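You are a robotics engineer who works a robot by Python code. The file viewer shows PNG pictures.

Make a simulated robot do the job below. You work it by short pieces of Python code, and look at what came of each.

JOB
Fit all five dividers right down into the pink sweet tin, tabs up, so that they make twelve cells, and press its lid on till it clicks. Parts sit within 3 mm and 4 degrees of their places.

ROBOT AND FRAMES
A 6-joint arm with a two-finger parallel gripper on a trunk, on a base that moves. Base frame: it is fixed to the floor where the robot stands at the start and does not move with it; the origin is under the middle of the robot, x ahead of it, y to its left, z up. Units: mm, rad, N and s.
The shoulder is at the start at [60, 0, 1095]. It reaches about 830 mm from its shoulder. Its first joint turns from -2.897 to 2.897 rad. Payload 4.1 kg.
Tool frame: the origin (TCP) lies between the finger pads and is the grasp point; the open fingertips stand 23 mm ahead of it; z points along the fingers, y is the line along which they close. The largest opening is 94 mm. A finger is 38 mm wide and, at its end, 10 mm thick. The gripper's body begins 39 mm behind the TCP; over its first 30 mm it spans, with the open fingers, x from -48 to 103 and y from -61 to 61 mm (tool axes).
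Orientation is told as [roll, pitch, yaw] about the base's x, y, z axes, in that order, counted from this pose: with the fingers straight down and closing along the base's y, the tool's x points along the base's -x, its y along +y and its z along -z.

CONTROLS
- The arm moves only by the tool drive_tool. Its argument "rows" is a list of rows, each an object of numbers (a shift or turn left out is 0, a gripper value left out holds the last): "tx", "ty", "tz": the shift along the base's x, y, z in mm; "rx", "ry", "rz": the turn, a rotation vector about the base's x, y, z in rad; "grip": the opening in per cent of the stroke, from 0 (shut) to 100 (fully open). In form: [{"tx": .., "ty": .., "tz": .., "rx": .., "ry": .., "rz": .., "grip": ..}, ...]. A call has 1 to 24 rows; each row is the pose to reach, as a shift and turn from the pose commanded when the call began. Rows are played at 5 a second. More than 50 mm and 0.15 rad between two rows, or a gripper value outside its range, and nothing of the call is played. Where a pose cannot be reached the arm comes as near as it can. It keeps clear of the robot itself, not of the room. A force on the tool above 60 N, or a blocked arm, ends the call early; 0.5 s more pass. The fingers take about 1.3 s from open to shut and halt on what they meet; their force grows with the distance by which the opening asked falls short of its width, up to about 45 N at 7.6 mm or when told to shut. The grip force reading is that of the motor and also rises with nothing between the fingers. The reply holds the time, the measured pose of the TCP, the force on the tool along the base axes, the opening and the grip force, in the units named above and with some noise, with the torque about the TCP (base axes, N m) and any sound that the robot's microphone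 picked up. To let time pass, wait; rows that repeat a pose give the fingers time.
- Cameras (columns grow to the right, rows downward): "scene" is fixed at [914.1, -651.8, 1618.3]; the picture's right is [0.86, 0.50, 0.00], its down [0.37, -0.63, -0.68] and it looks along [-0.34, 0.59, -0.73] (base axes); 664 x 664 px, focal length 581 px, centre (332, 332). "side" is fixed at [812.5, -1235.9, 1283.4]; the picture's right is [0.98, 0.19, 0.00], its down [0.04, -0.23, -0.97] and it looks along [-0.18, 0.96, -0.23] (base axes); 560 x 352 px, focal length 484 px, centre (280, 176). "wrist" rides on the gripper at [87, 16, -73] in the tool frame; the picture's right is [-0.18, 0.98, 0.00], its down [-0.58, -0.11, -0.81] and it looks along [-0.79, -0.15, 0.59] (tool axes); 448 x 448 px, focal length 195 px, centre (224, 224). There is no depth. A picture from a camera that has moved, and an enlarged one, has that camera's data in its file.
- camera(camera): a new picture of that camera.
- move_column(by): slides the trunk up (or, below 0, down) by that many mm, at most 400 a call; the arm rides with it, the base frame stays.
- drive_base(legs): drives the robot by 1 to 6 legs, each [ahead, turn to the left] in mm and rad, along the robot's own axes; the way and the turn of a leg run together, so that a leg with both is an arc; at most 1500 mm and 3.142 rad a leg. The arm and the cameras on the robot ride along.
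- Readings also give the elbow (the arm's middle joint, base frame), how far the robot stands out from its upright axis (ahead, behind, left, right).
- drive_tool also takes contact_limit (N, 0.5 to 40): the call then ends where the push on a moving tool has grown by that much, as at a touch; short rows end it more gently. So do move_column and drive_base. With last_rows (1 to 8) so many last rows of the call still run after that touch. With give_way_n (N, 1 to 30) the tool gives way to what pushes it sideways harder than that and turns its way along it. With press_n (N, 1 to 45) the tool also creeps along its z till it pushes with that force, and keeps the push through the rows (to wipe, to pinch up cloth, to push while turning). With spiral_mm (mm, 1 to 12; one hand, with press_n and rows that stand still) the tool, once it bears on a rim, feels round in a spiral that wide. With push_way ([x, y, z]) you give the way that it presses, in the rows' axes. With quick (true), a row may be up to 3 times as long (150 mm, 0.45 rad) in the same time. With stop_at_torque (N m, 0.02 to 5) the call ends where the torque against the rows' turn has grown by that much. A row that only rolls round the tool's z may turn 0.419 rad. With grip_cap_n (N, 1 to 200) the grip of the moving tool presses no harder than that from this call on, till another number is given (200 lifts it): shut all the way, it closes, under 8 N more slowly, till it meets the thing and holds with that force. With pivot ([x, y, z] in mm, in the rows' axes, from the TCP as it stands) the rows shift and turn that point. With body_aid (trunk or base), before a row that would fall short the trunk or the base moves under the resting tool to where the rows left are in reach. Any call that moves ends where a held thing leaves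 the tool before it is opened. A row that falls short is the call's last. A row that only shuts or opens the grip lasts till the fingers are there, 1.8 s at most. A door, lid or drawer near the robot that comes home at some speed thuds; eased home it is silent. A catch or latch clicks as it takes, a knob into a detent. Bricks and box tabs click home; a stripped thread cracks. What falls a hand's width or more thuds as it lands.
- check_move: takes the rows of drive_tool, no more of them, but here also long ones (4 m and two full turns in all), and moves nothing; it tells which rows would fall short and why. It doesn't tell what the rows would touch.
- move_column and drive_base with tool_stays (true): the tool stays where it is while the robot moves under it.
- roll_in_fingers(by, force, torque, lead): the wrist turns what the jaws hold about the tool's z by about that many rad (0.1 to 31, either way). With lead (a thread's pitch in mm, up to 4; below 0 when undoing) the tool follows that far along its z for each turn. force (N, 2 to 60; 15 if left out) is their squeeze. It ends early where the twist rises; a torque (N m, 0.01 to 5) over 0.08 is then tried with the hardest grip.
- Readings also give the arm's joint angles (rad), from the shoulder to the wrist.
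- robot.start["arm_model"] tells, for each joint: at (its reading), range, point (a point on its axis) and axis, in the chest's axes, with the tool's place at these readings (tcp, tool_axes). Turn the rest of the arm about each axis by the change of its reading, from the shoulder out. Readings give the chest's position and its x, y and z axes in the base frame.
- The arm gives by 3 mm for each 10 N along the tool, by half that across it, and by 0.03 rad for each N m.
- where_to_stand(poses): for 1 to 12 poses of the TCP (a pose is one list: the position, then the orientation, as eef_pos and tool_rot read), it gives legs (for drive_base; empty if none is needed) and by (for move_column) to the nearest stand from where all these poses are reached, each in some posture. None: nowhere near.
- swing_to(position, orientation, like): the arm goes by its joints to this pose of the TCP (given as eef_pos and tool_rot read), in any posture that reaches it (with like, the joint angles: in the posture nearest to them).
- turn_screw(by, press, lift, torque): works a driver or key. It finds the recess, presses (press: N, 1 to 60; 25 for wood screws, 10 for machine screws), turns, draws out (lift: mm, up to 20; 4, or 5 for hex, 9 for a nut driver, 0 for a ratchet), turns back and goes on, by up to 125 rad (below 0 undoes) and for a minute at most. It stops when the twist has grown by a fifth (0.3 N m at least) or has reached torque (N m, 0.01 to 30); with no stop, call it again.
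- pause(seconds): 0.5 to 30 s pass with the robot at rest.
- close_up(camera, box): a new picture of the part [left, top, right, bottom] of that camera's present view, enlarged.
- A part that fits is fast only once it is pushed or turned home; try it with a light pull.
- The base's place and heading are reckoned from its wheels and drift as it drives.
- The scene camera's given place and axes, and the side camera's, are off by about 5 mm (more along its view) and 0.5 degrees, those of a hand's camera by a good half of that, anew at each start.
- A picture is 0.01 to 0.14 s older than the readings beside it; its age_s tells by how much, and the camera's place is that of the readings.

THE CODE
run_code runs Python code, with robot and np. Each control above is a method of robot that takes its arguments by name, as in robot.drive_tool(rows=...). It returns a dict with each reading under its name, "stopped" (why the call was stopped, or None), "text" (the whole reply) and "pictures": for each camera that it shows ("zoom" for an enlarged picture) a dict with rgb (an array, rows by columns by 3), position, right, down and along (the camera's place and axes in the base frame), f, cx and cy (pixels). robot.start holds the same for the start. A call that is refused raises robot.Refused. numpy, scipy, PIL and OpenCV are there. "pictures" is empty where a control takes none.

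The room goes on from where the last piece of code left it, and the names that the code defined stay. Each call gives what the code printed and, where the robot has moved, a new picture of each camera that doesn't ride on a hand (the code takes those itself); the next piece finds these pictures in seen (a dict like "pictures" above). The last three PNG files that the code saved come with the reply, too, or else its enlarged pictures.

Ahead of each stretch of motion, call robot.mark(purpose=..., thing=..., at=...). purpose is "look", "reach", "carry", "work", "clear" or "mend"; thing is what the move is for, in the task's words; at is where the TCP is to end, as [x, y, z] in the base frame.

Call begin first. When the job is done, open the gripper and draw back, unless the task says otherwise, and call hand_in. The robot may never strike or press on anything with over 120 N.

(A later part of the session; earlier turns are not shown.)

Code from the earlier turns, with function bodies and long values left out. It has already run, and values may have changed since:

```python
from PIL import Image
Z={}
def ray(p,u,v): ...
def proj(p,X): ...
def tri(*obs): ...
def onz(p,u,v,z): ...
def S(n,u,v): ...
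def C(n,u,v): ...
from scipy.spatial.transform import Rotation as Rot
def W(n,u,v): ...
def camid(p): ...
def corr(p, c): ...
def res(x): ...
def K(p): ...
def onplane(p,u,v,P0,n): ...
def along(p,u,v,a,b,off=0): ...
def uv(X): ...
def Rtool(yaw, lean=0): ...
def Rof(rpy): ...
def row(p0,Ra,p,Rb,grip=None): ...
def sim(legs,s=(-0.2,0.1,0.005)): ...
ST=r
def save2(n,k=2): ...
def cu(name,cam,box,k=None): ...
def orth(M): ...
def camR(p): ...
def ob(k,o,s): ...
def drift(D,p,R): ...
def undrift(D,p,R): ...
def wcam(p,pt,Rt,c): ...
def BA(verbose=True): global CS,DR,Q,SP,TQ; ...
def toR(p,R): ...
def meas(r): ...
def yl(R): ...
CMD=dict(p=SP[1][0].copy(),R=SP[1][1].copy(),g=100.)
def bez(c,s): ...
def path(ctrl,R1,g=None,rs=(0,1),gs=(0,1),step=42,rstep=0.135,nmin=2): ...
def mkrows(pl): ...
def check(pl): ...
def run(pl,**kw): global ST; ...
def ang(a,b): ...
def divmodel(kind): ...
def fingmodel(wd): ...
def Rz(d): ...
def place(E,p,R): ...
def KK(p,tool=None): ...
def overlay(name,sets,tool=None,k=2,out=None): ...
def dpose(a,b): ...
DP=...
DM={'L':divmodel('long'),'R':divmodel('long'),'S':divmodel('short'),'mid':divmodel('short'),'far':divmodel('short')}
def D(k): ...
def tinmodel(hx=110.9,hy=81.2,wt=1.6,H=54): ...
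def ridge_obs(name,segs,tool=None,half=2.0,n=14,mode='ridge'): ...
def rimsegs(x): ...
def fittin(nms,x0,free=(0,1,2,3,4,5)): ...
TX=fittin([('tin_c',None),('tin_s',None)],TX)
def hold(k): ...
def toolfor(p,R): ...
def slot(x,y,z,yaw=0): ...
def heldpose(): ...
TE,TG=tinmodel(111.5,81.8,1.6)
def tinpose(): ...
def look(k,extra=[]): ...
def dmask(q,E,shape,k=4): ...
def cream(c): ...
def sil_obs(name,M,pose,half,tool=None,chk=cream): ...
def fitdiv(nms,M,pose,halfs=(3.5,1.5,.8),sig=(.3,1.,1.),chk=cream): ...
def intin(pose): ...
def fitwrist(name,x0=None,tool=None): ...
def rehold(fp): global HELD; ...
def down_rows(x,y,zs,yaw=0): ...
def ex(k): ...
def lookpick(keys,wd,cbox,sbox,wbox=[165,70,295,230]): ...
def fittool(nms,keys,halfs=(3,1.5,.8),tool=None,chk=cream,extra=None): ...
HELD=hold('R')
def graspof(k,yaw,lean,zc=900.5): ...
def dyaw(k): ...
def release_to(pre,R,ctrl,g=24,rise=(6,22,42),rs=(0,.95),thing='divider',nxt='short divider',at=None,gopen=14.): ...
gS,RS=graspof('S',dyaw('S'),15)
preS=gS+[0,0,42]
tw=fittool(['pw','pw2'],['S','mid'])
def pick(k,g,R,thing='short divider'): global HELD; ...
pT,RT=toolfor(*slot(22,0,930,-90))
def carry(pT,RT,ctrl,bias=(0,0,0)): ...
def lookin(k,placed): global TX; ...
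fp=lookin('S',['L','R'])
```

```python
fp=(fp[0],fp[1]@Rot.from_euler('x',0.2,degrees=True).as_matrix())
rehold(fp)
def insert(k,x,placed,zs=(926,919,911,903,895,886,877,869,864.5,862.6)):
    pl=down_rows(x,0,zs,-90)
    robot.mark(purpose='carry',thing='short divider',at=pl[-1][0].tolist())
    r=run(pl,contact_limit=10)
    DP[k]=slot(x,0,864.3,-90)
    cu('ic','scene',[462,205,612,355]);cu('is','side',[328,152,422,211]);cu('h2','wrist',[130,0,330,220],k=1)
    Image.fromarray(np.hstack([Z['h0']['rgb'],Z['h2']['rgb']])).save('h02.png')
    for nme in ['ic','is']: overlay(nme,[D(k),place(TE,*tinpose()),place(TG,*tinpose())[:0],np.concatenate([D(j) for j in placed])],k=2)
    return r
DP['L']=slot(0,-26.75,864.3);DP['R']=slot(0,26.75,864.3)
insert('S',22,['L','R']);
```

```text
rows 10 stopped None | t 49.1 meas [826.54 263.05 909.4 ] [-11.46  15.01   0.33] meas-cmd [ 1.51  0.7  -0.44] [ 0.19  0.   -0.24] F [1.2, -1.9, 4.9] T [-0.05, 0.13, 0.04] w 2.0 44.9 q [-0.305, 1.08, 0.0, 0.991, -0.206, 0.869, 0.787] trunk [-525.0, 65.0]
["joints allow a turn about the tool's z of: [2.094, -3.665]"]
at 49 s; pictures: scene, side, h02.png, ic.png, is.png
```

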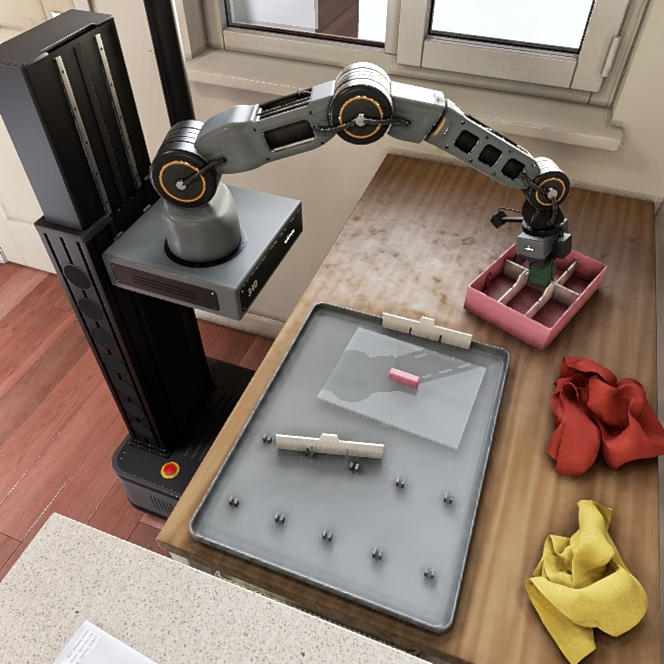

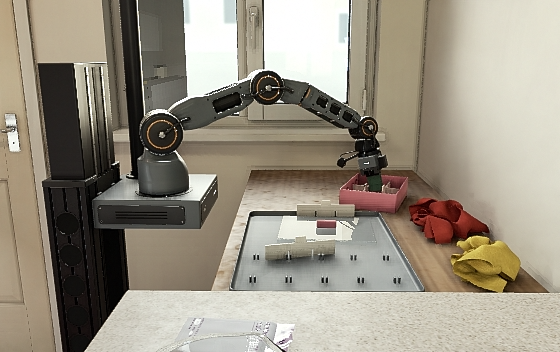

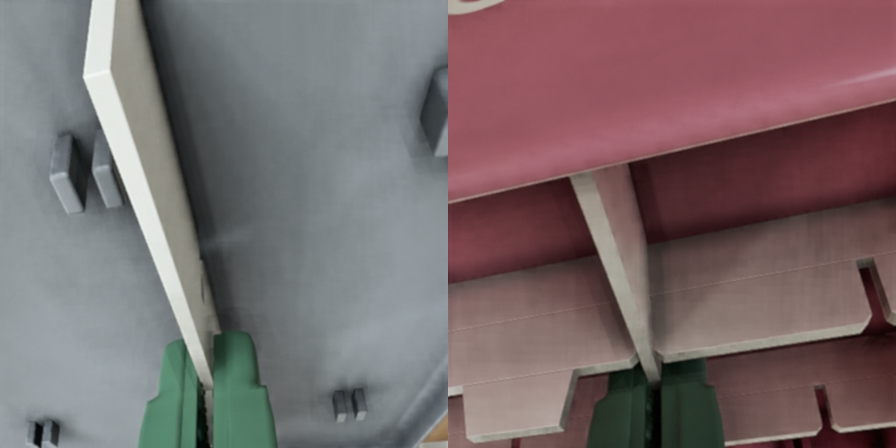

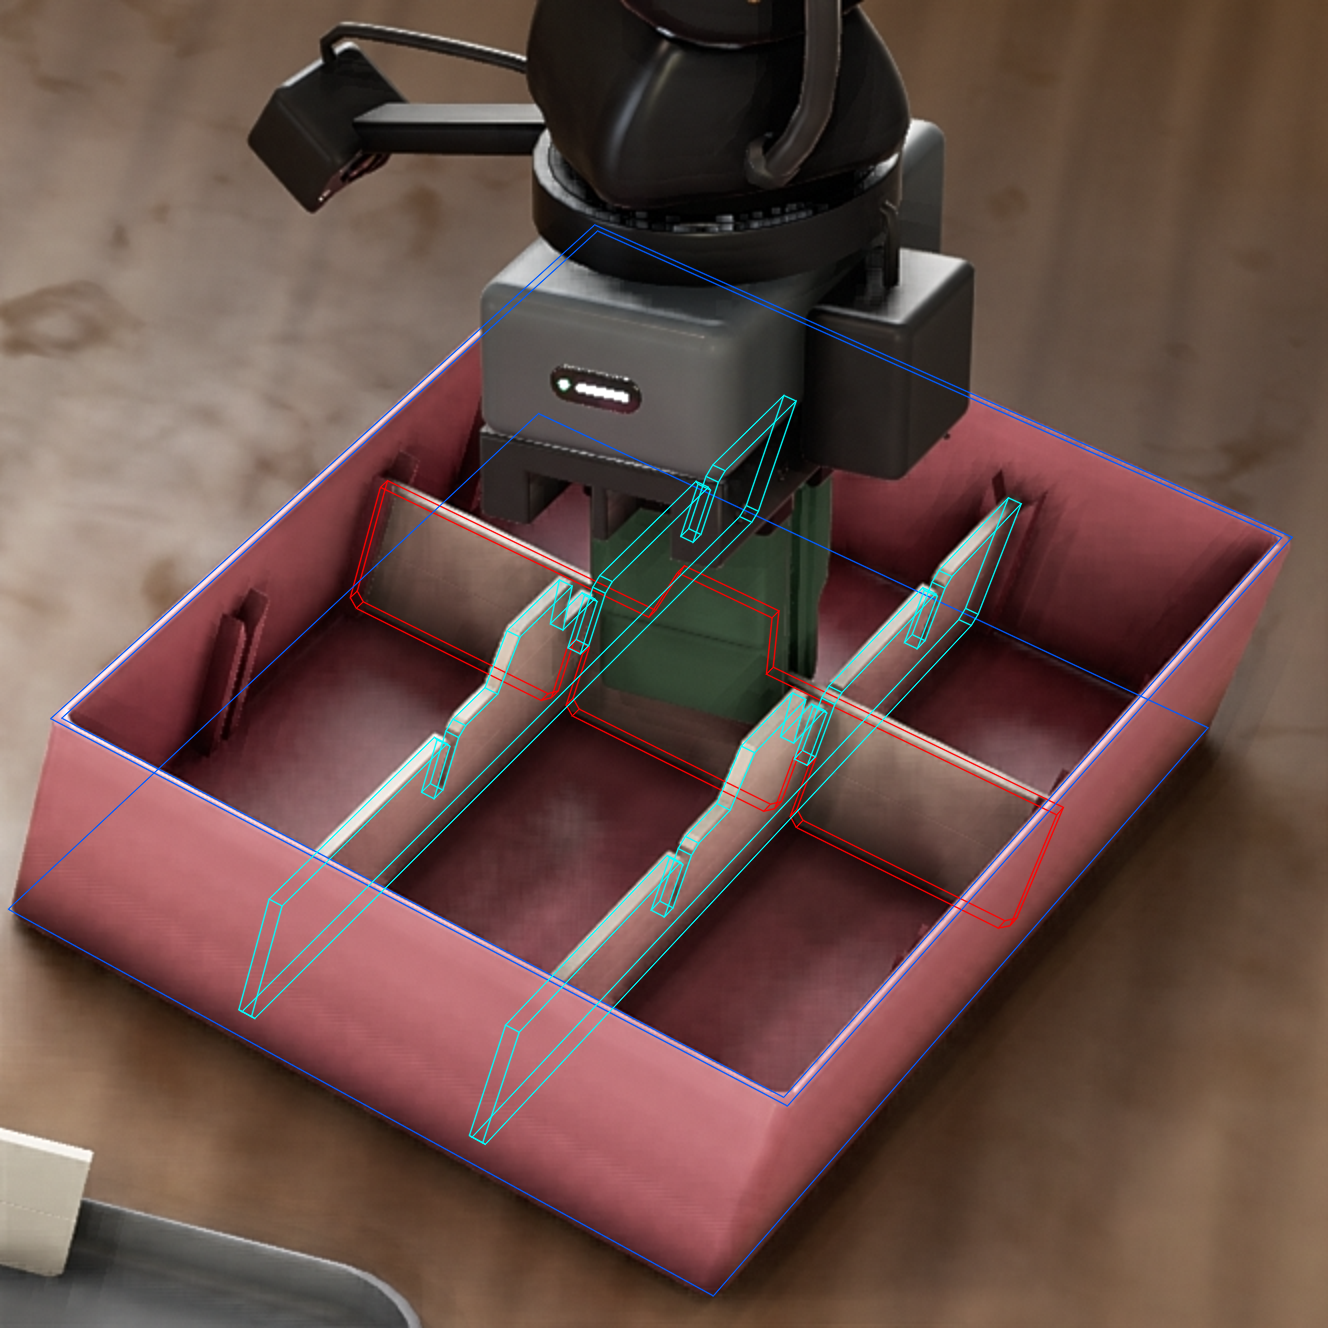

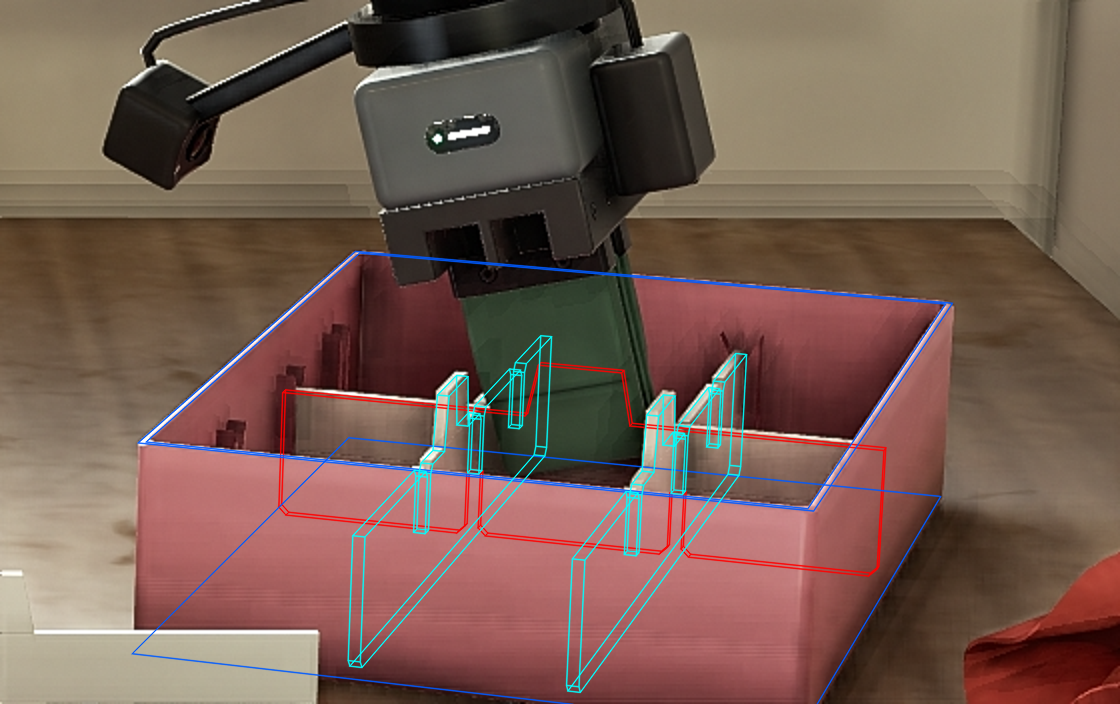

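```python
gM,RM=graspof('mid',dyaw('mid'),20);print(gM,yl(RM))
preM=gM+[0,0,44]
release_to(preM,RM,[np.array([-15,-15,50]),[720,0,1010],preM+[0,15,55]],thing='short divider',at=gM.tolist(),rise=(6,22,46))
cu('pw','wrist',[130,0,330,220]);cu('pw2','wrist',[120,0,448,300]);cu('ps','side',[250,210,344,269]);cu('pc','scene',[265,370,395,500])
tw=fittool(['pw','pw2'],['mid'])
for nme in ['pw','ps','pc']: overlay(nme,[D('mid'),place(fingmodel(ST['gripper_width']),*tw)],tw,k=2)
```

```text
[ 663.52 -254.46  912.11] [23.89 20.    0.  ]
rows 4 stopped None | t 51.2 meas [823.54 263.15 953.2 ] [-11.46  15.01   0.33] meas-cmd [-1.49  0.8  -2.64] [ 0.19  0.   -0.24] F [-0.3, 0.0, -0.5] T [0.02, -0.01, -0.01] w 13.2 0.1 q [-0.307, 1.002, 0.0, 1.002, -0.194, 0.935, 0.771] trunk [-525.0, 65.0]
["joints allow a turn about the tool's z of: [2.094, -3.665]"]
15 every row is in reach 956.1129302780759
rows 15 stopped None | t 54.6 meas [ 663.77 -255.68  953.8 ] [24.01 19.88 -0.22] meas-cmd [ 0.25 -1.22 -2.31] [ 0.12 -0.12 -0.22] F [-1.1, 1.0, -0.1] T [0.0, -0.02, -0.02] w 22.0 0.0 q [0.808, 0.574, 0.0, 1.799, 0.506, 0.656, -1.452] trunk [-525.0, 65.0]
["joints allow a turn about the tool's z of: [4.363, -1.571]"]
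tool shift [ 1.93 -0.93 -1.18] in tool axes [-0.9  -1.63  1.58] rot [-0.18  0.09  0.08] sd [0.74 0.23 0.7  0.17 0.18 0.03] n 199 med 0.03
at 55 s; pictures: scene, side, pw.png, ps.png, pc.png
```

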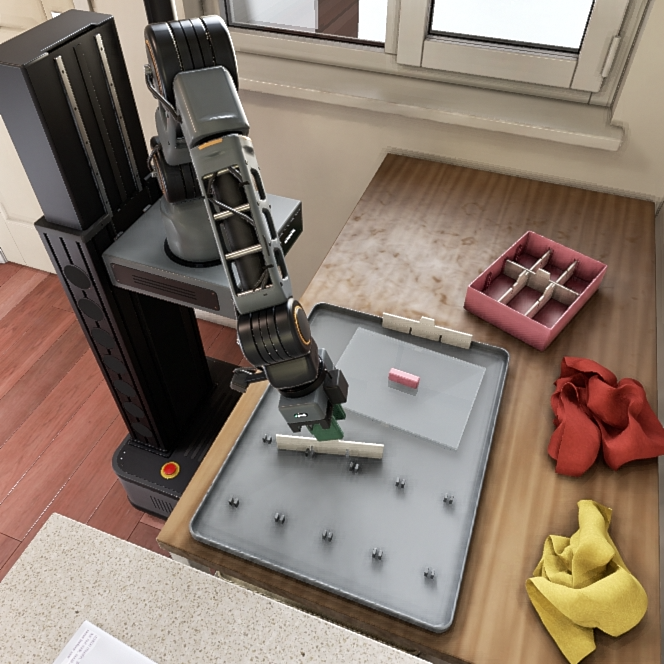

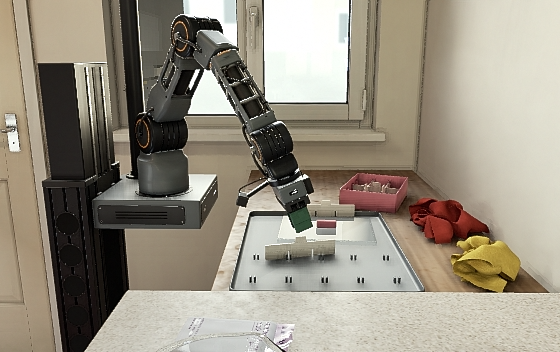

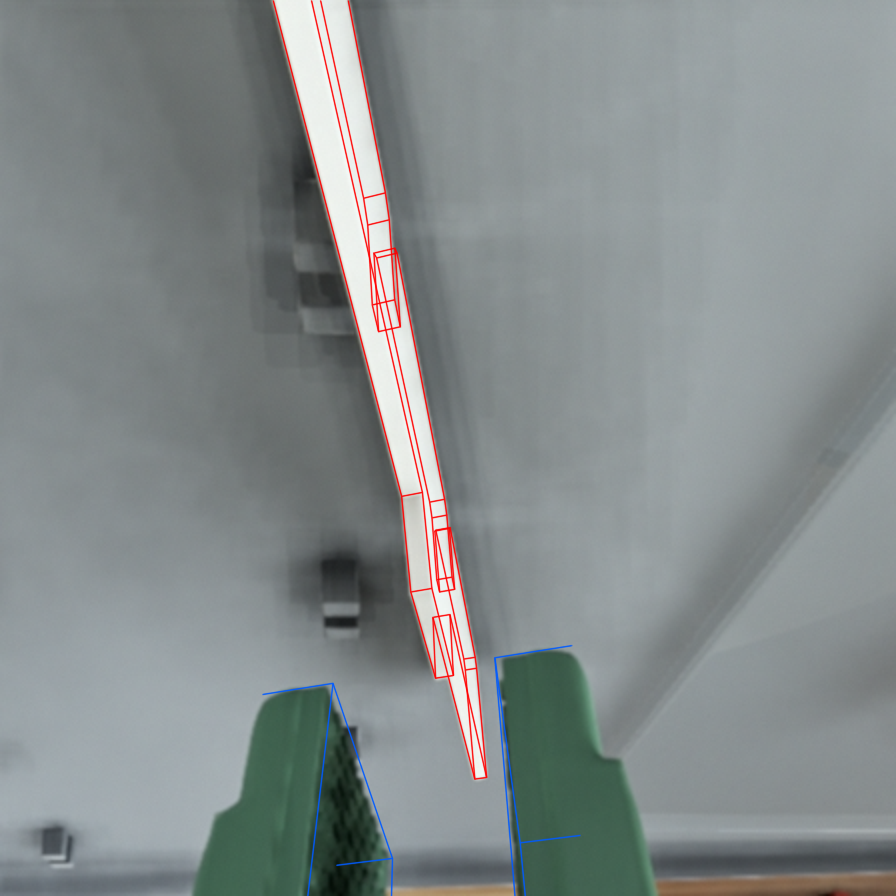

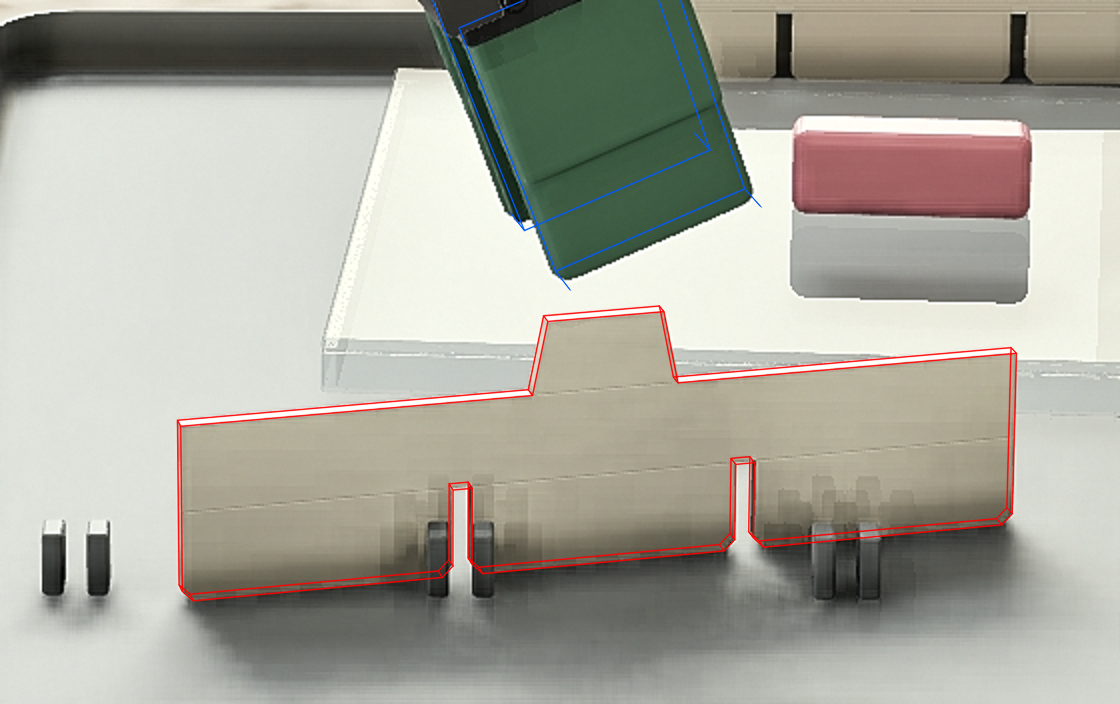

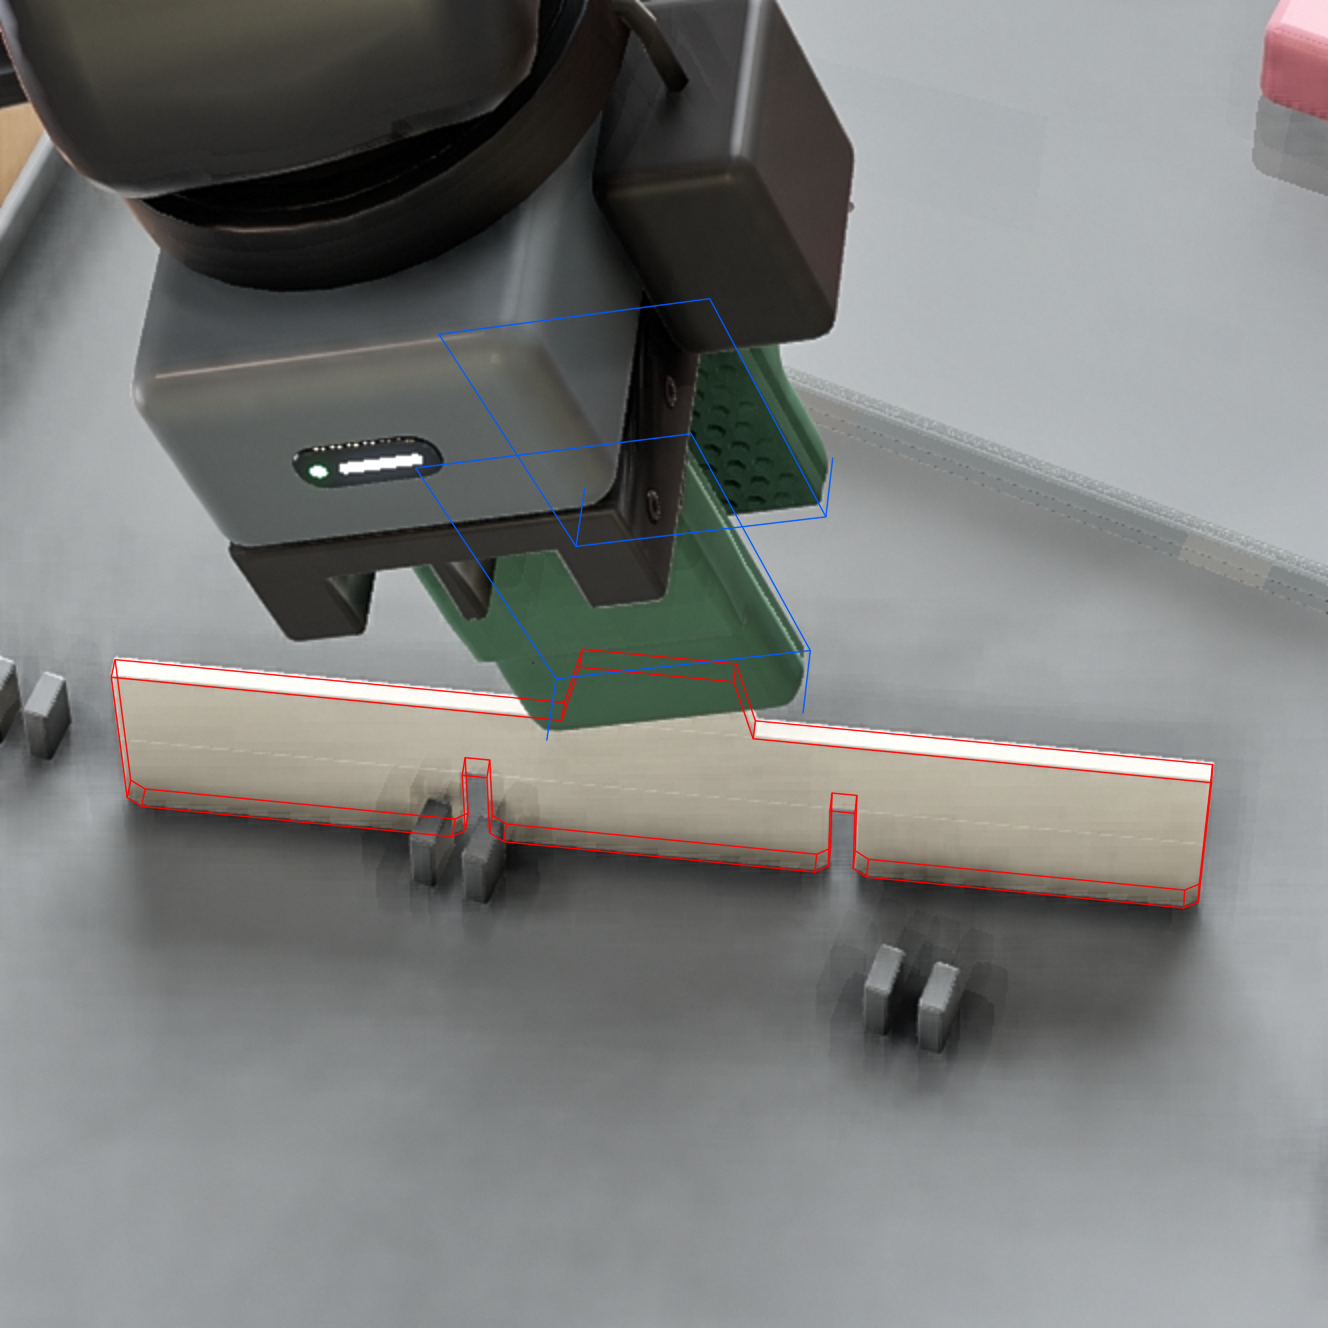

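```python
CMD['p']=CMD['p']-1.85*CMD['R'][:,1]+0.4*ex('mid')+[0,0,-0.3]
pick('mid',gM,RM)
pT,RT=toolfor(*slot(72.1,0,930,-90));print(pT,yl(RT))
robot.mark(purpose='carry',thing='short divider',at=(pT-[0,0,65]).tolist())
def liftcarry(pT,RT,ctrl,bias,zs=(5,16,34,58)):
    p0=CMD['p'].copy();up=[(p0+[0,0,z],CMD['R'],None) for z in zs]
    sv=dict(CMD);CMD['p']=up[-1][0]
    pl=up+path([CMD['p']+ctrl[0]]+ctrl[1:]+[pT+bias],RT,step=44,rstep=.146,rs=(0,.95))
    CMD.update(sv)
    t_=check(pl);print(len(pl),t_);assert 'every row' in t_
    return run(pl)
liftcarry(pT,RT,[np.array([0,5,50]),[750,50,1010],pT+[-10,-30,30]],(-1,2.5,0))
fp=lookin('mid',['L','R','S'])
```

```text
rows 5 stopped None | t 56.4 meas [ 664.47 -252.38  909.  ] [24.03 19.82 -0.16] meas-cmd [ 0.95  2.08 -3.11] [ 0.14 -0.18 -0.16] F [0.0, 0.6, 0.7] T [-0.01, 0.01, 0.0] w 2.2 44.7 q [0.805, 0.667, 0.0, 1.806, 0.579, 0.569, -1.538] trunk [-525.0, 65.0]
["joints allow a turn about the tool's z of: [4.538, -1.396]"]
[835.7  308.14 976.59] [-11.64  20.     0.  ]
20 every row is in reach
rows 20 stopped None | t 61.0 meas [832.47 313.36 972.7 ] [-11.36  20.17  -0.11] meas-cmd [-2.23  2.72 -3.89] [ 0.28  0.17 -0.11] F [0.1, -0.6, -0.7] T [-0.01, -0.04, 0.02] w 2.2 44.8 q [-0.391, 1.087, 0.0, 0.792, -0.283, 1.019, 0.871] trunk [-525.0, 65.0]
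["joints allow a turn about the tool's z of: [2.094, -3.84]"]
tin [825.06 236.78  78.38 110.73  80.99 916.64] n 97 [28 14 27 28] rms 0.14
div shift(local) [-2.86 -1.4  -1.1 ] rot [-0.58 -0.27  0.21] grow 0.05 sd [0.03 0.08 0.03 0.18 0.04 0.06] n [118, 91] med 0.04
(array([ 72.88,   4.07, 928.9 ]), array([-89.81,  -0.27,  -0.58]))
at 61 s; pictures: scene, side, h02.png, ic.png, is.png
```

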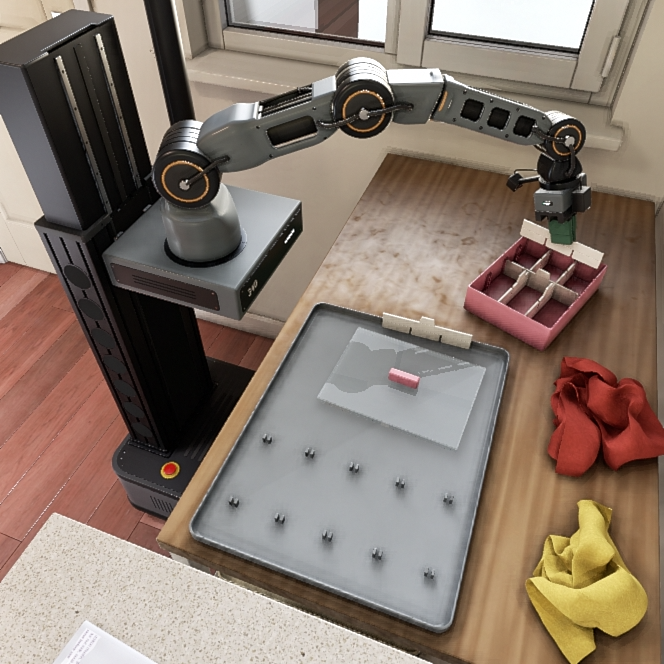

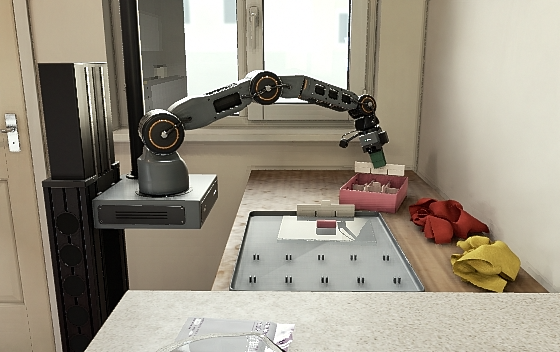

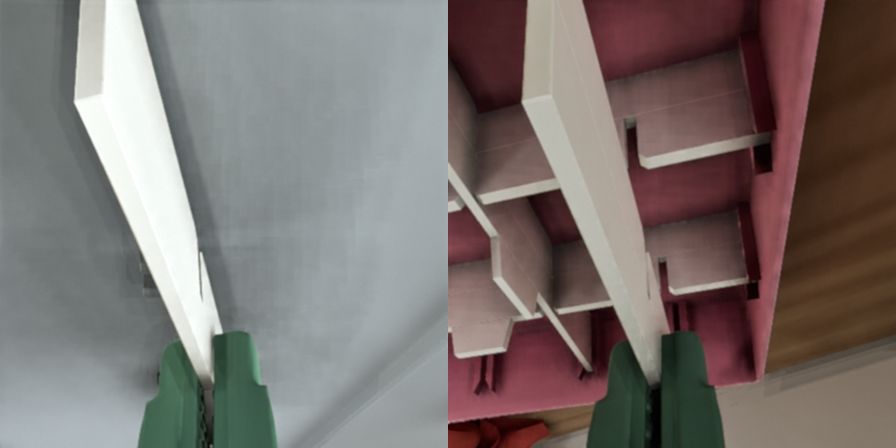

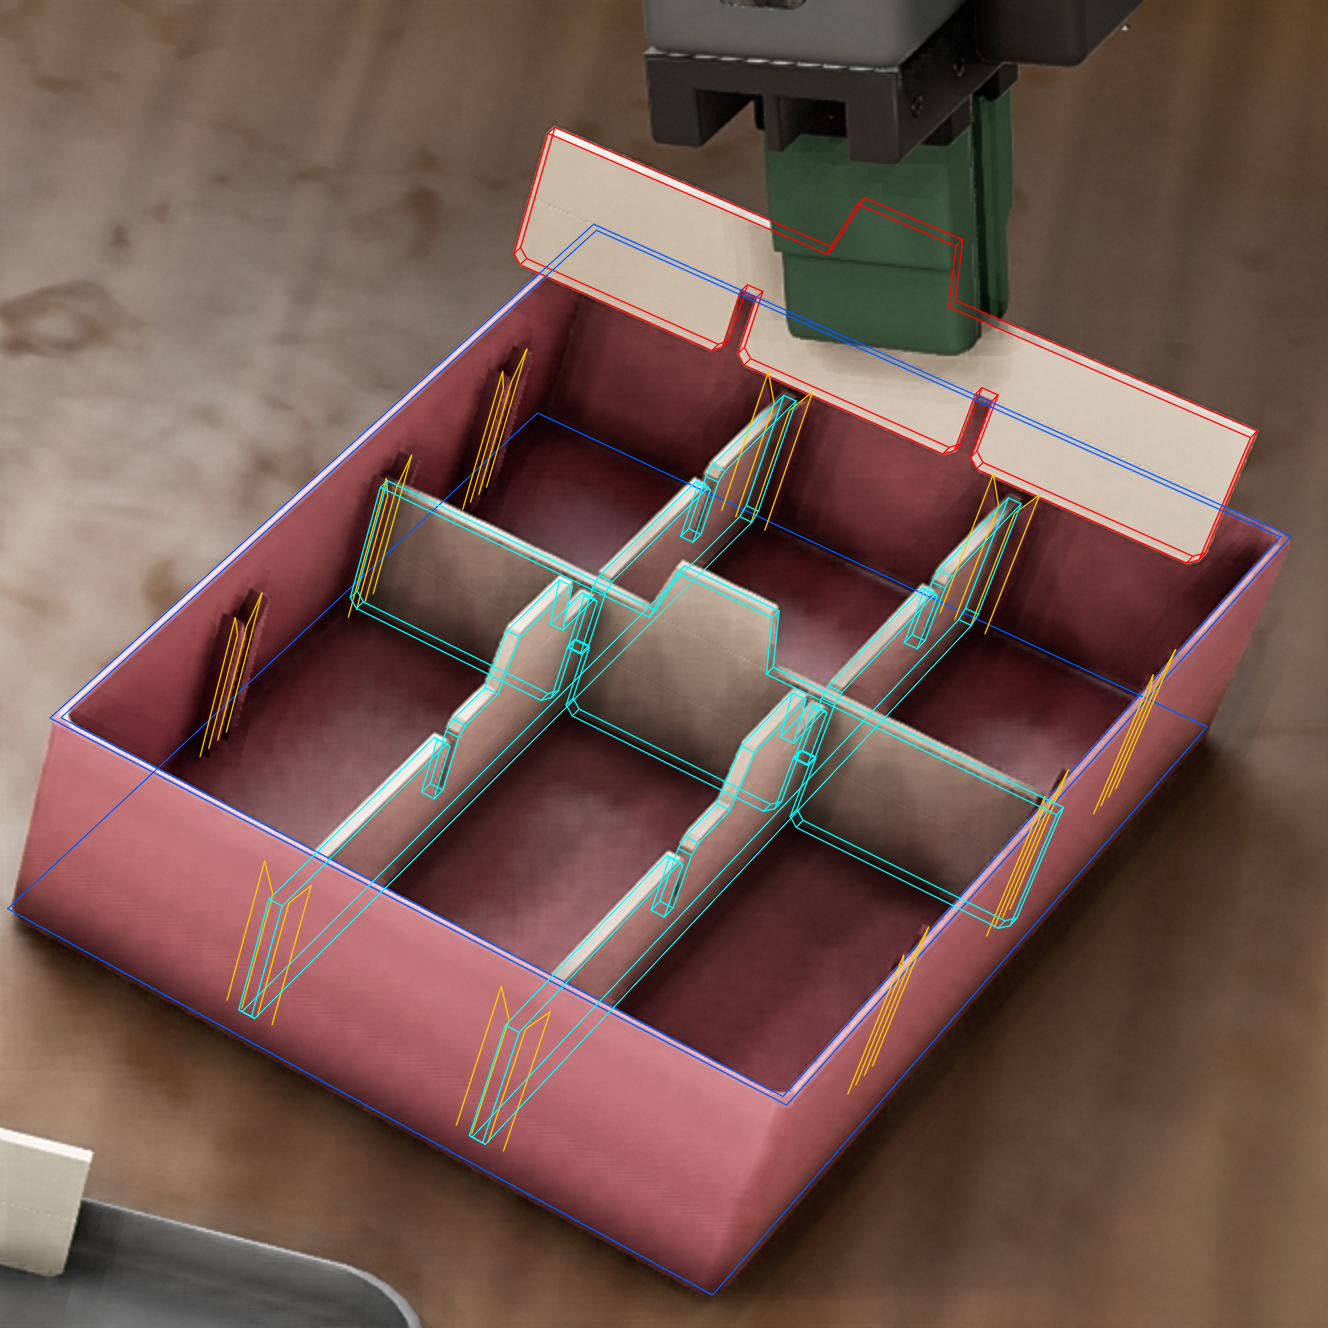

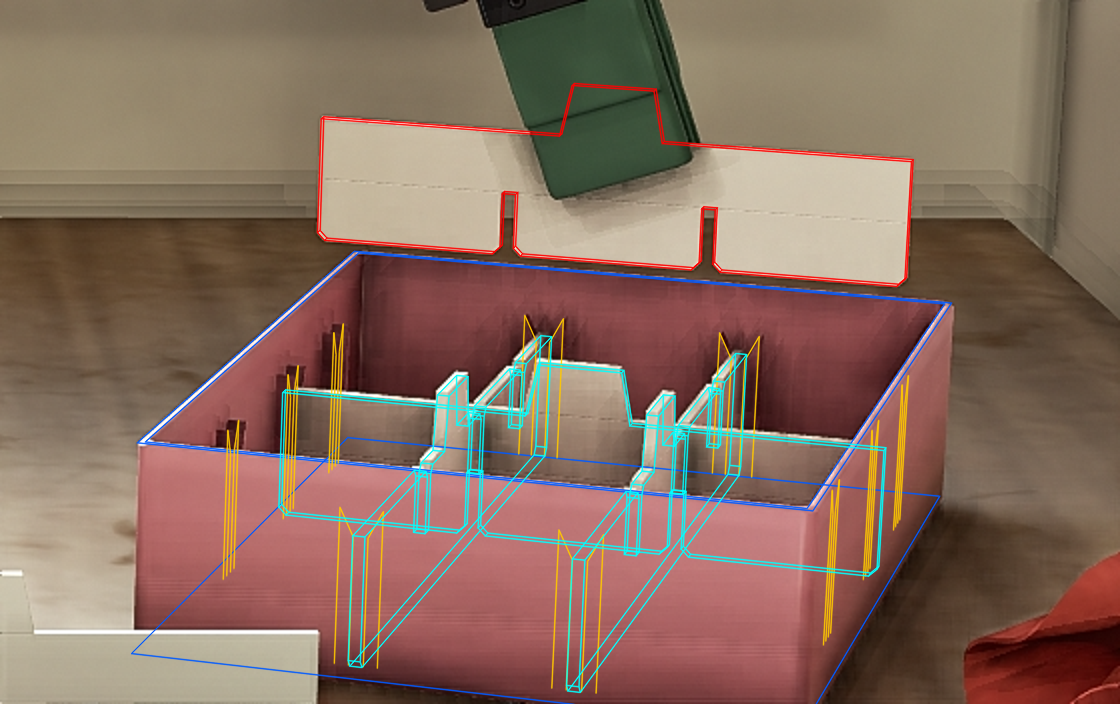

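```python
fp=(fp[0],fp[1]@Rot.from_euler('x',0.4,degrees=True).as_matrix())
rehold(fp)
insert('mid',71.9,['L','R','S'],zs=(925,919,911,903,895,886,877,869,864.5,862.6));
```

```text
rows 10 stopped None | t 64.2 meas [839.47 311.47 909.  ] [-11.45  19.88   0.11] meas-cmd [ 0.79  2.8  -1.3 ] [ 0.37  0.15 -0.07] F [-2.0, 0.3, 3.2] T [0.0, -0.05, -0.05] w 2.2 45.0 q [-0.379, 1.208, 0.0, 0.759, -0.288, 0.935, 0.888] trunk [-525.0, 65.0]
["joints allow a turn about the tool's z of: [2.094, -3.84]"]
at 64 s; pictures: scene, side, h02.png, ic.png, is.png
```

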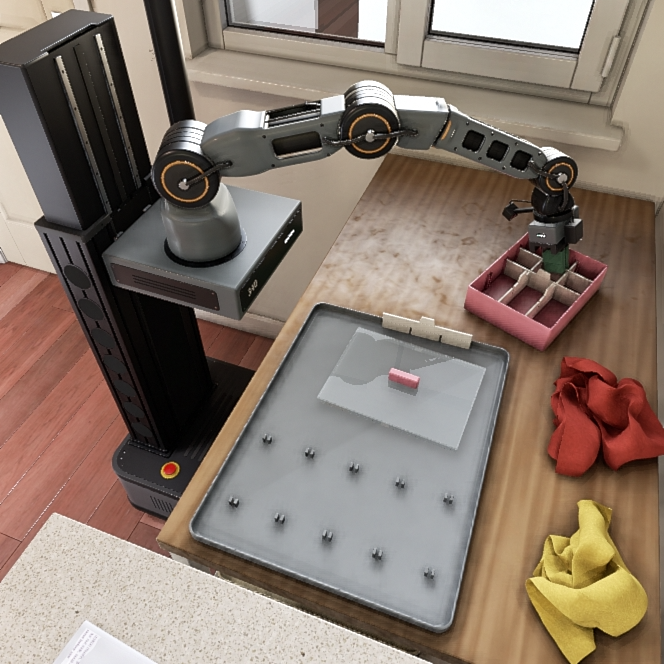

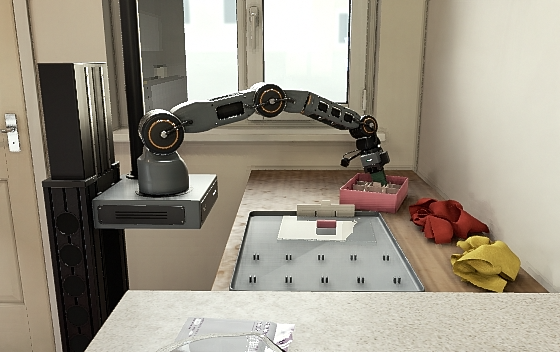

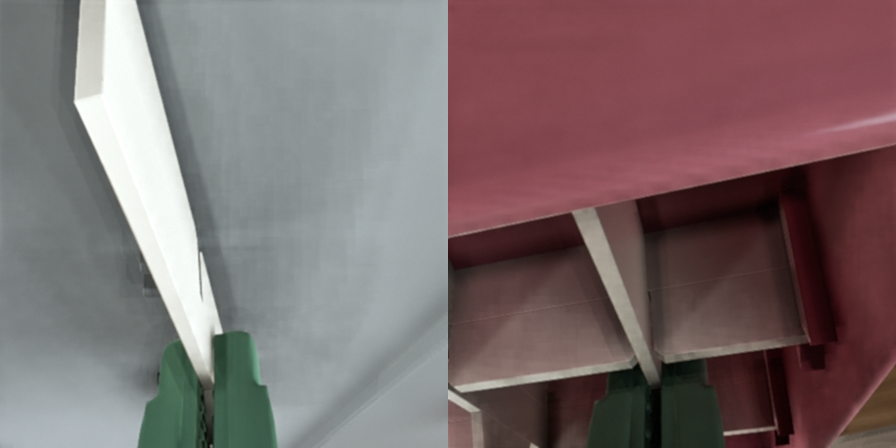

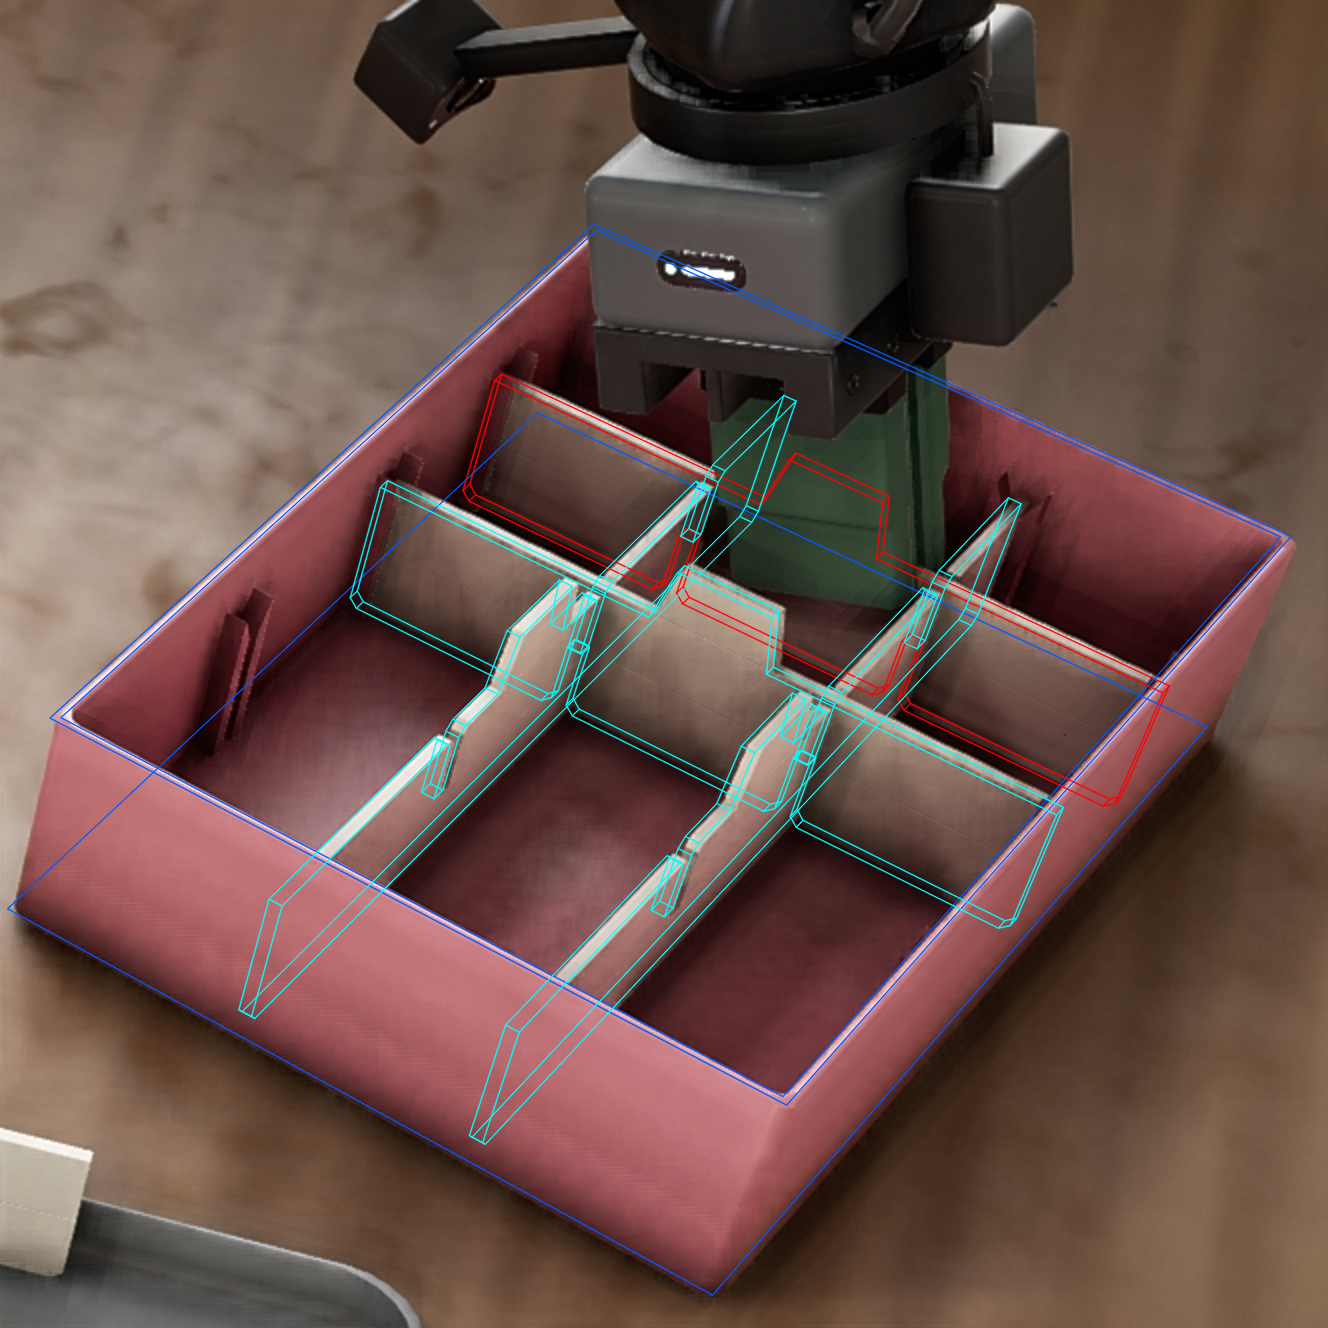

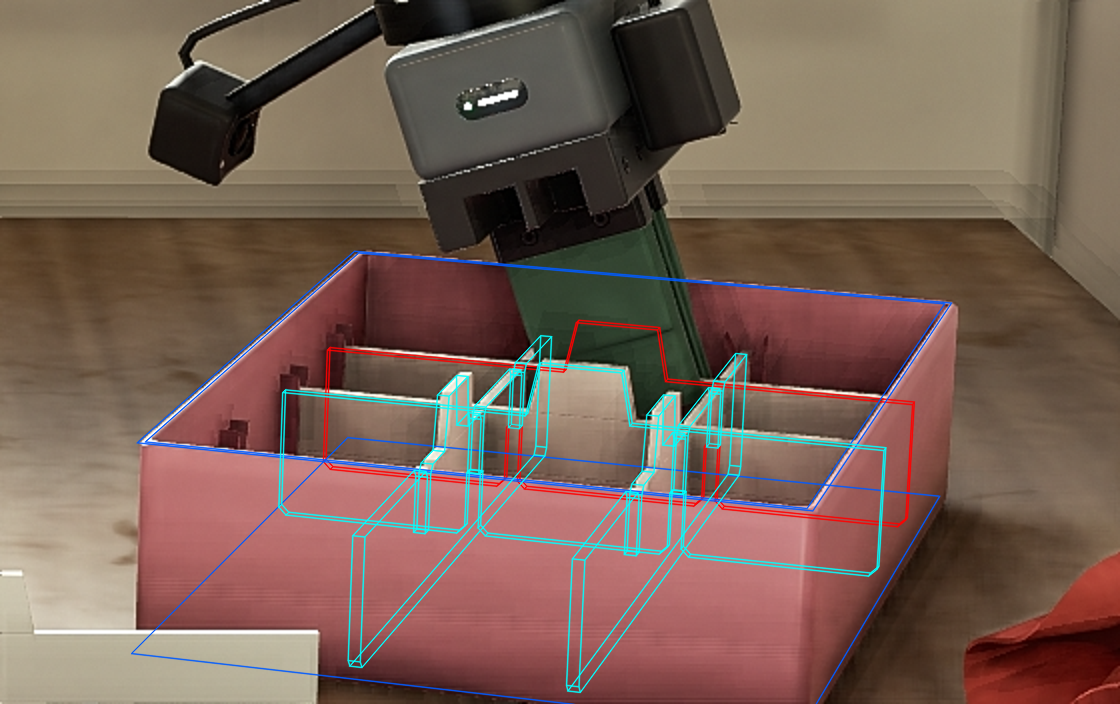

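```python
gF,RF=graspof('far',dyaw('far'),10);print(gF,yl(RF))
preF=gF+[0,0,42]
release_to(preF,RF,[np.array([-15,-15,35]),preF+[15,30,55]],thing='short divider',at=gF.tolist(),rise=(6,22,48))
cu('pw','wrist',[130,0,330,220]);cu('pw2','wrist',[120,0,448,300]);cu('ps','side',[280,170,374,229]);cu('pc','scene',[370,255,490,375])
tw=fittool(['pw','pw2'],['far'])
for nme in ['pw','ps','pc']: overlay(nme,[D('far'),place(fingmodel(ST['gripper_width']),*tw)],tw,k=2)
```

```text
[691.14  35.26 913.15] [ 9.79 10.    0.  ]
rows 4 stopped None | t 65.9 meas [839.47 309.77 955.3 ] [-11.45  19.82   0.11] meas-cmd [ 0.8  1.1 -3. ] [ 0.37  0.09 -0.07] F [0.2, -0.6, -0.9] T [0.01, -0.01, 0.01] w 13.1 0.1 q [-0.379, 1.131, 0.0, 0.761, -0.274, 1.005, 0.862] trunk [-525.0, 65.0]
["joints allow a turn about the tool's z of: [2.094, -3.84]"]
10 every row is in reach 955.1505783192808
rows 10 stopped None | t 68.4 meas [690.96  37.76 952.8 ] [10.09 10.08 -0.39] meas-cmd [-0.18  2.5  -2.35] [ 0.31  0.08 -0.39] F [-0.5, 0.4, -1.1] T [-0.03, 0.01, -0.04] w 22.2 0.0 q [0.079, 0.464, 0.0, 1.963, 0.021, 0.539, -0.108] trunk [-525.0, 65.0]
["joints allow a turn about the tool's z of: [3.142, -2.793]"]
tool shift [-0.72  0.09 -0.48] in tool axes [0.77 0.21 0.35] rot [-0.23  0.31  0.03] sd [0.7  0.17 0.8  0.15 0.23 0.03] n 202 med 0.05
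at 68 s; pictures: scene, side, pw.png, ps.png, pc.png
```

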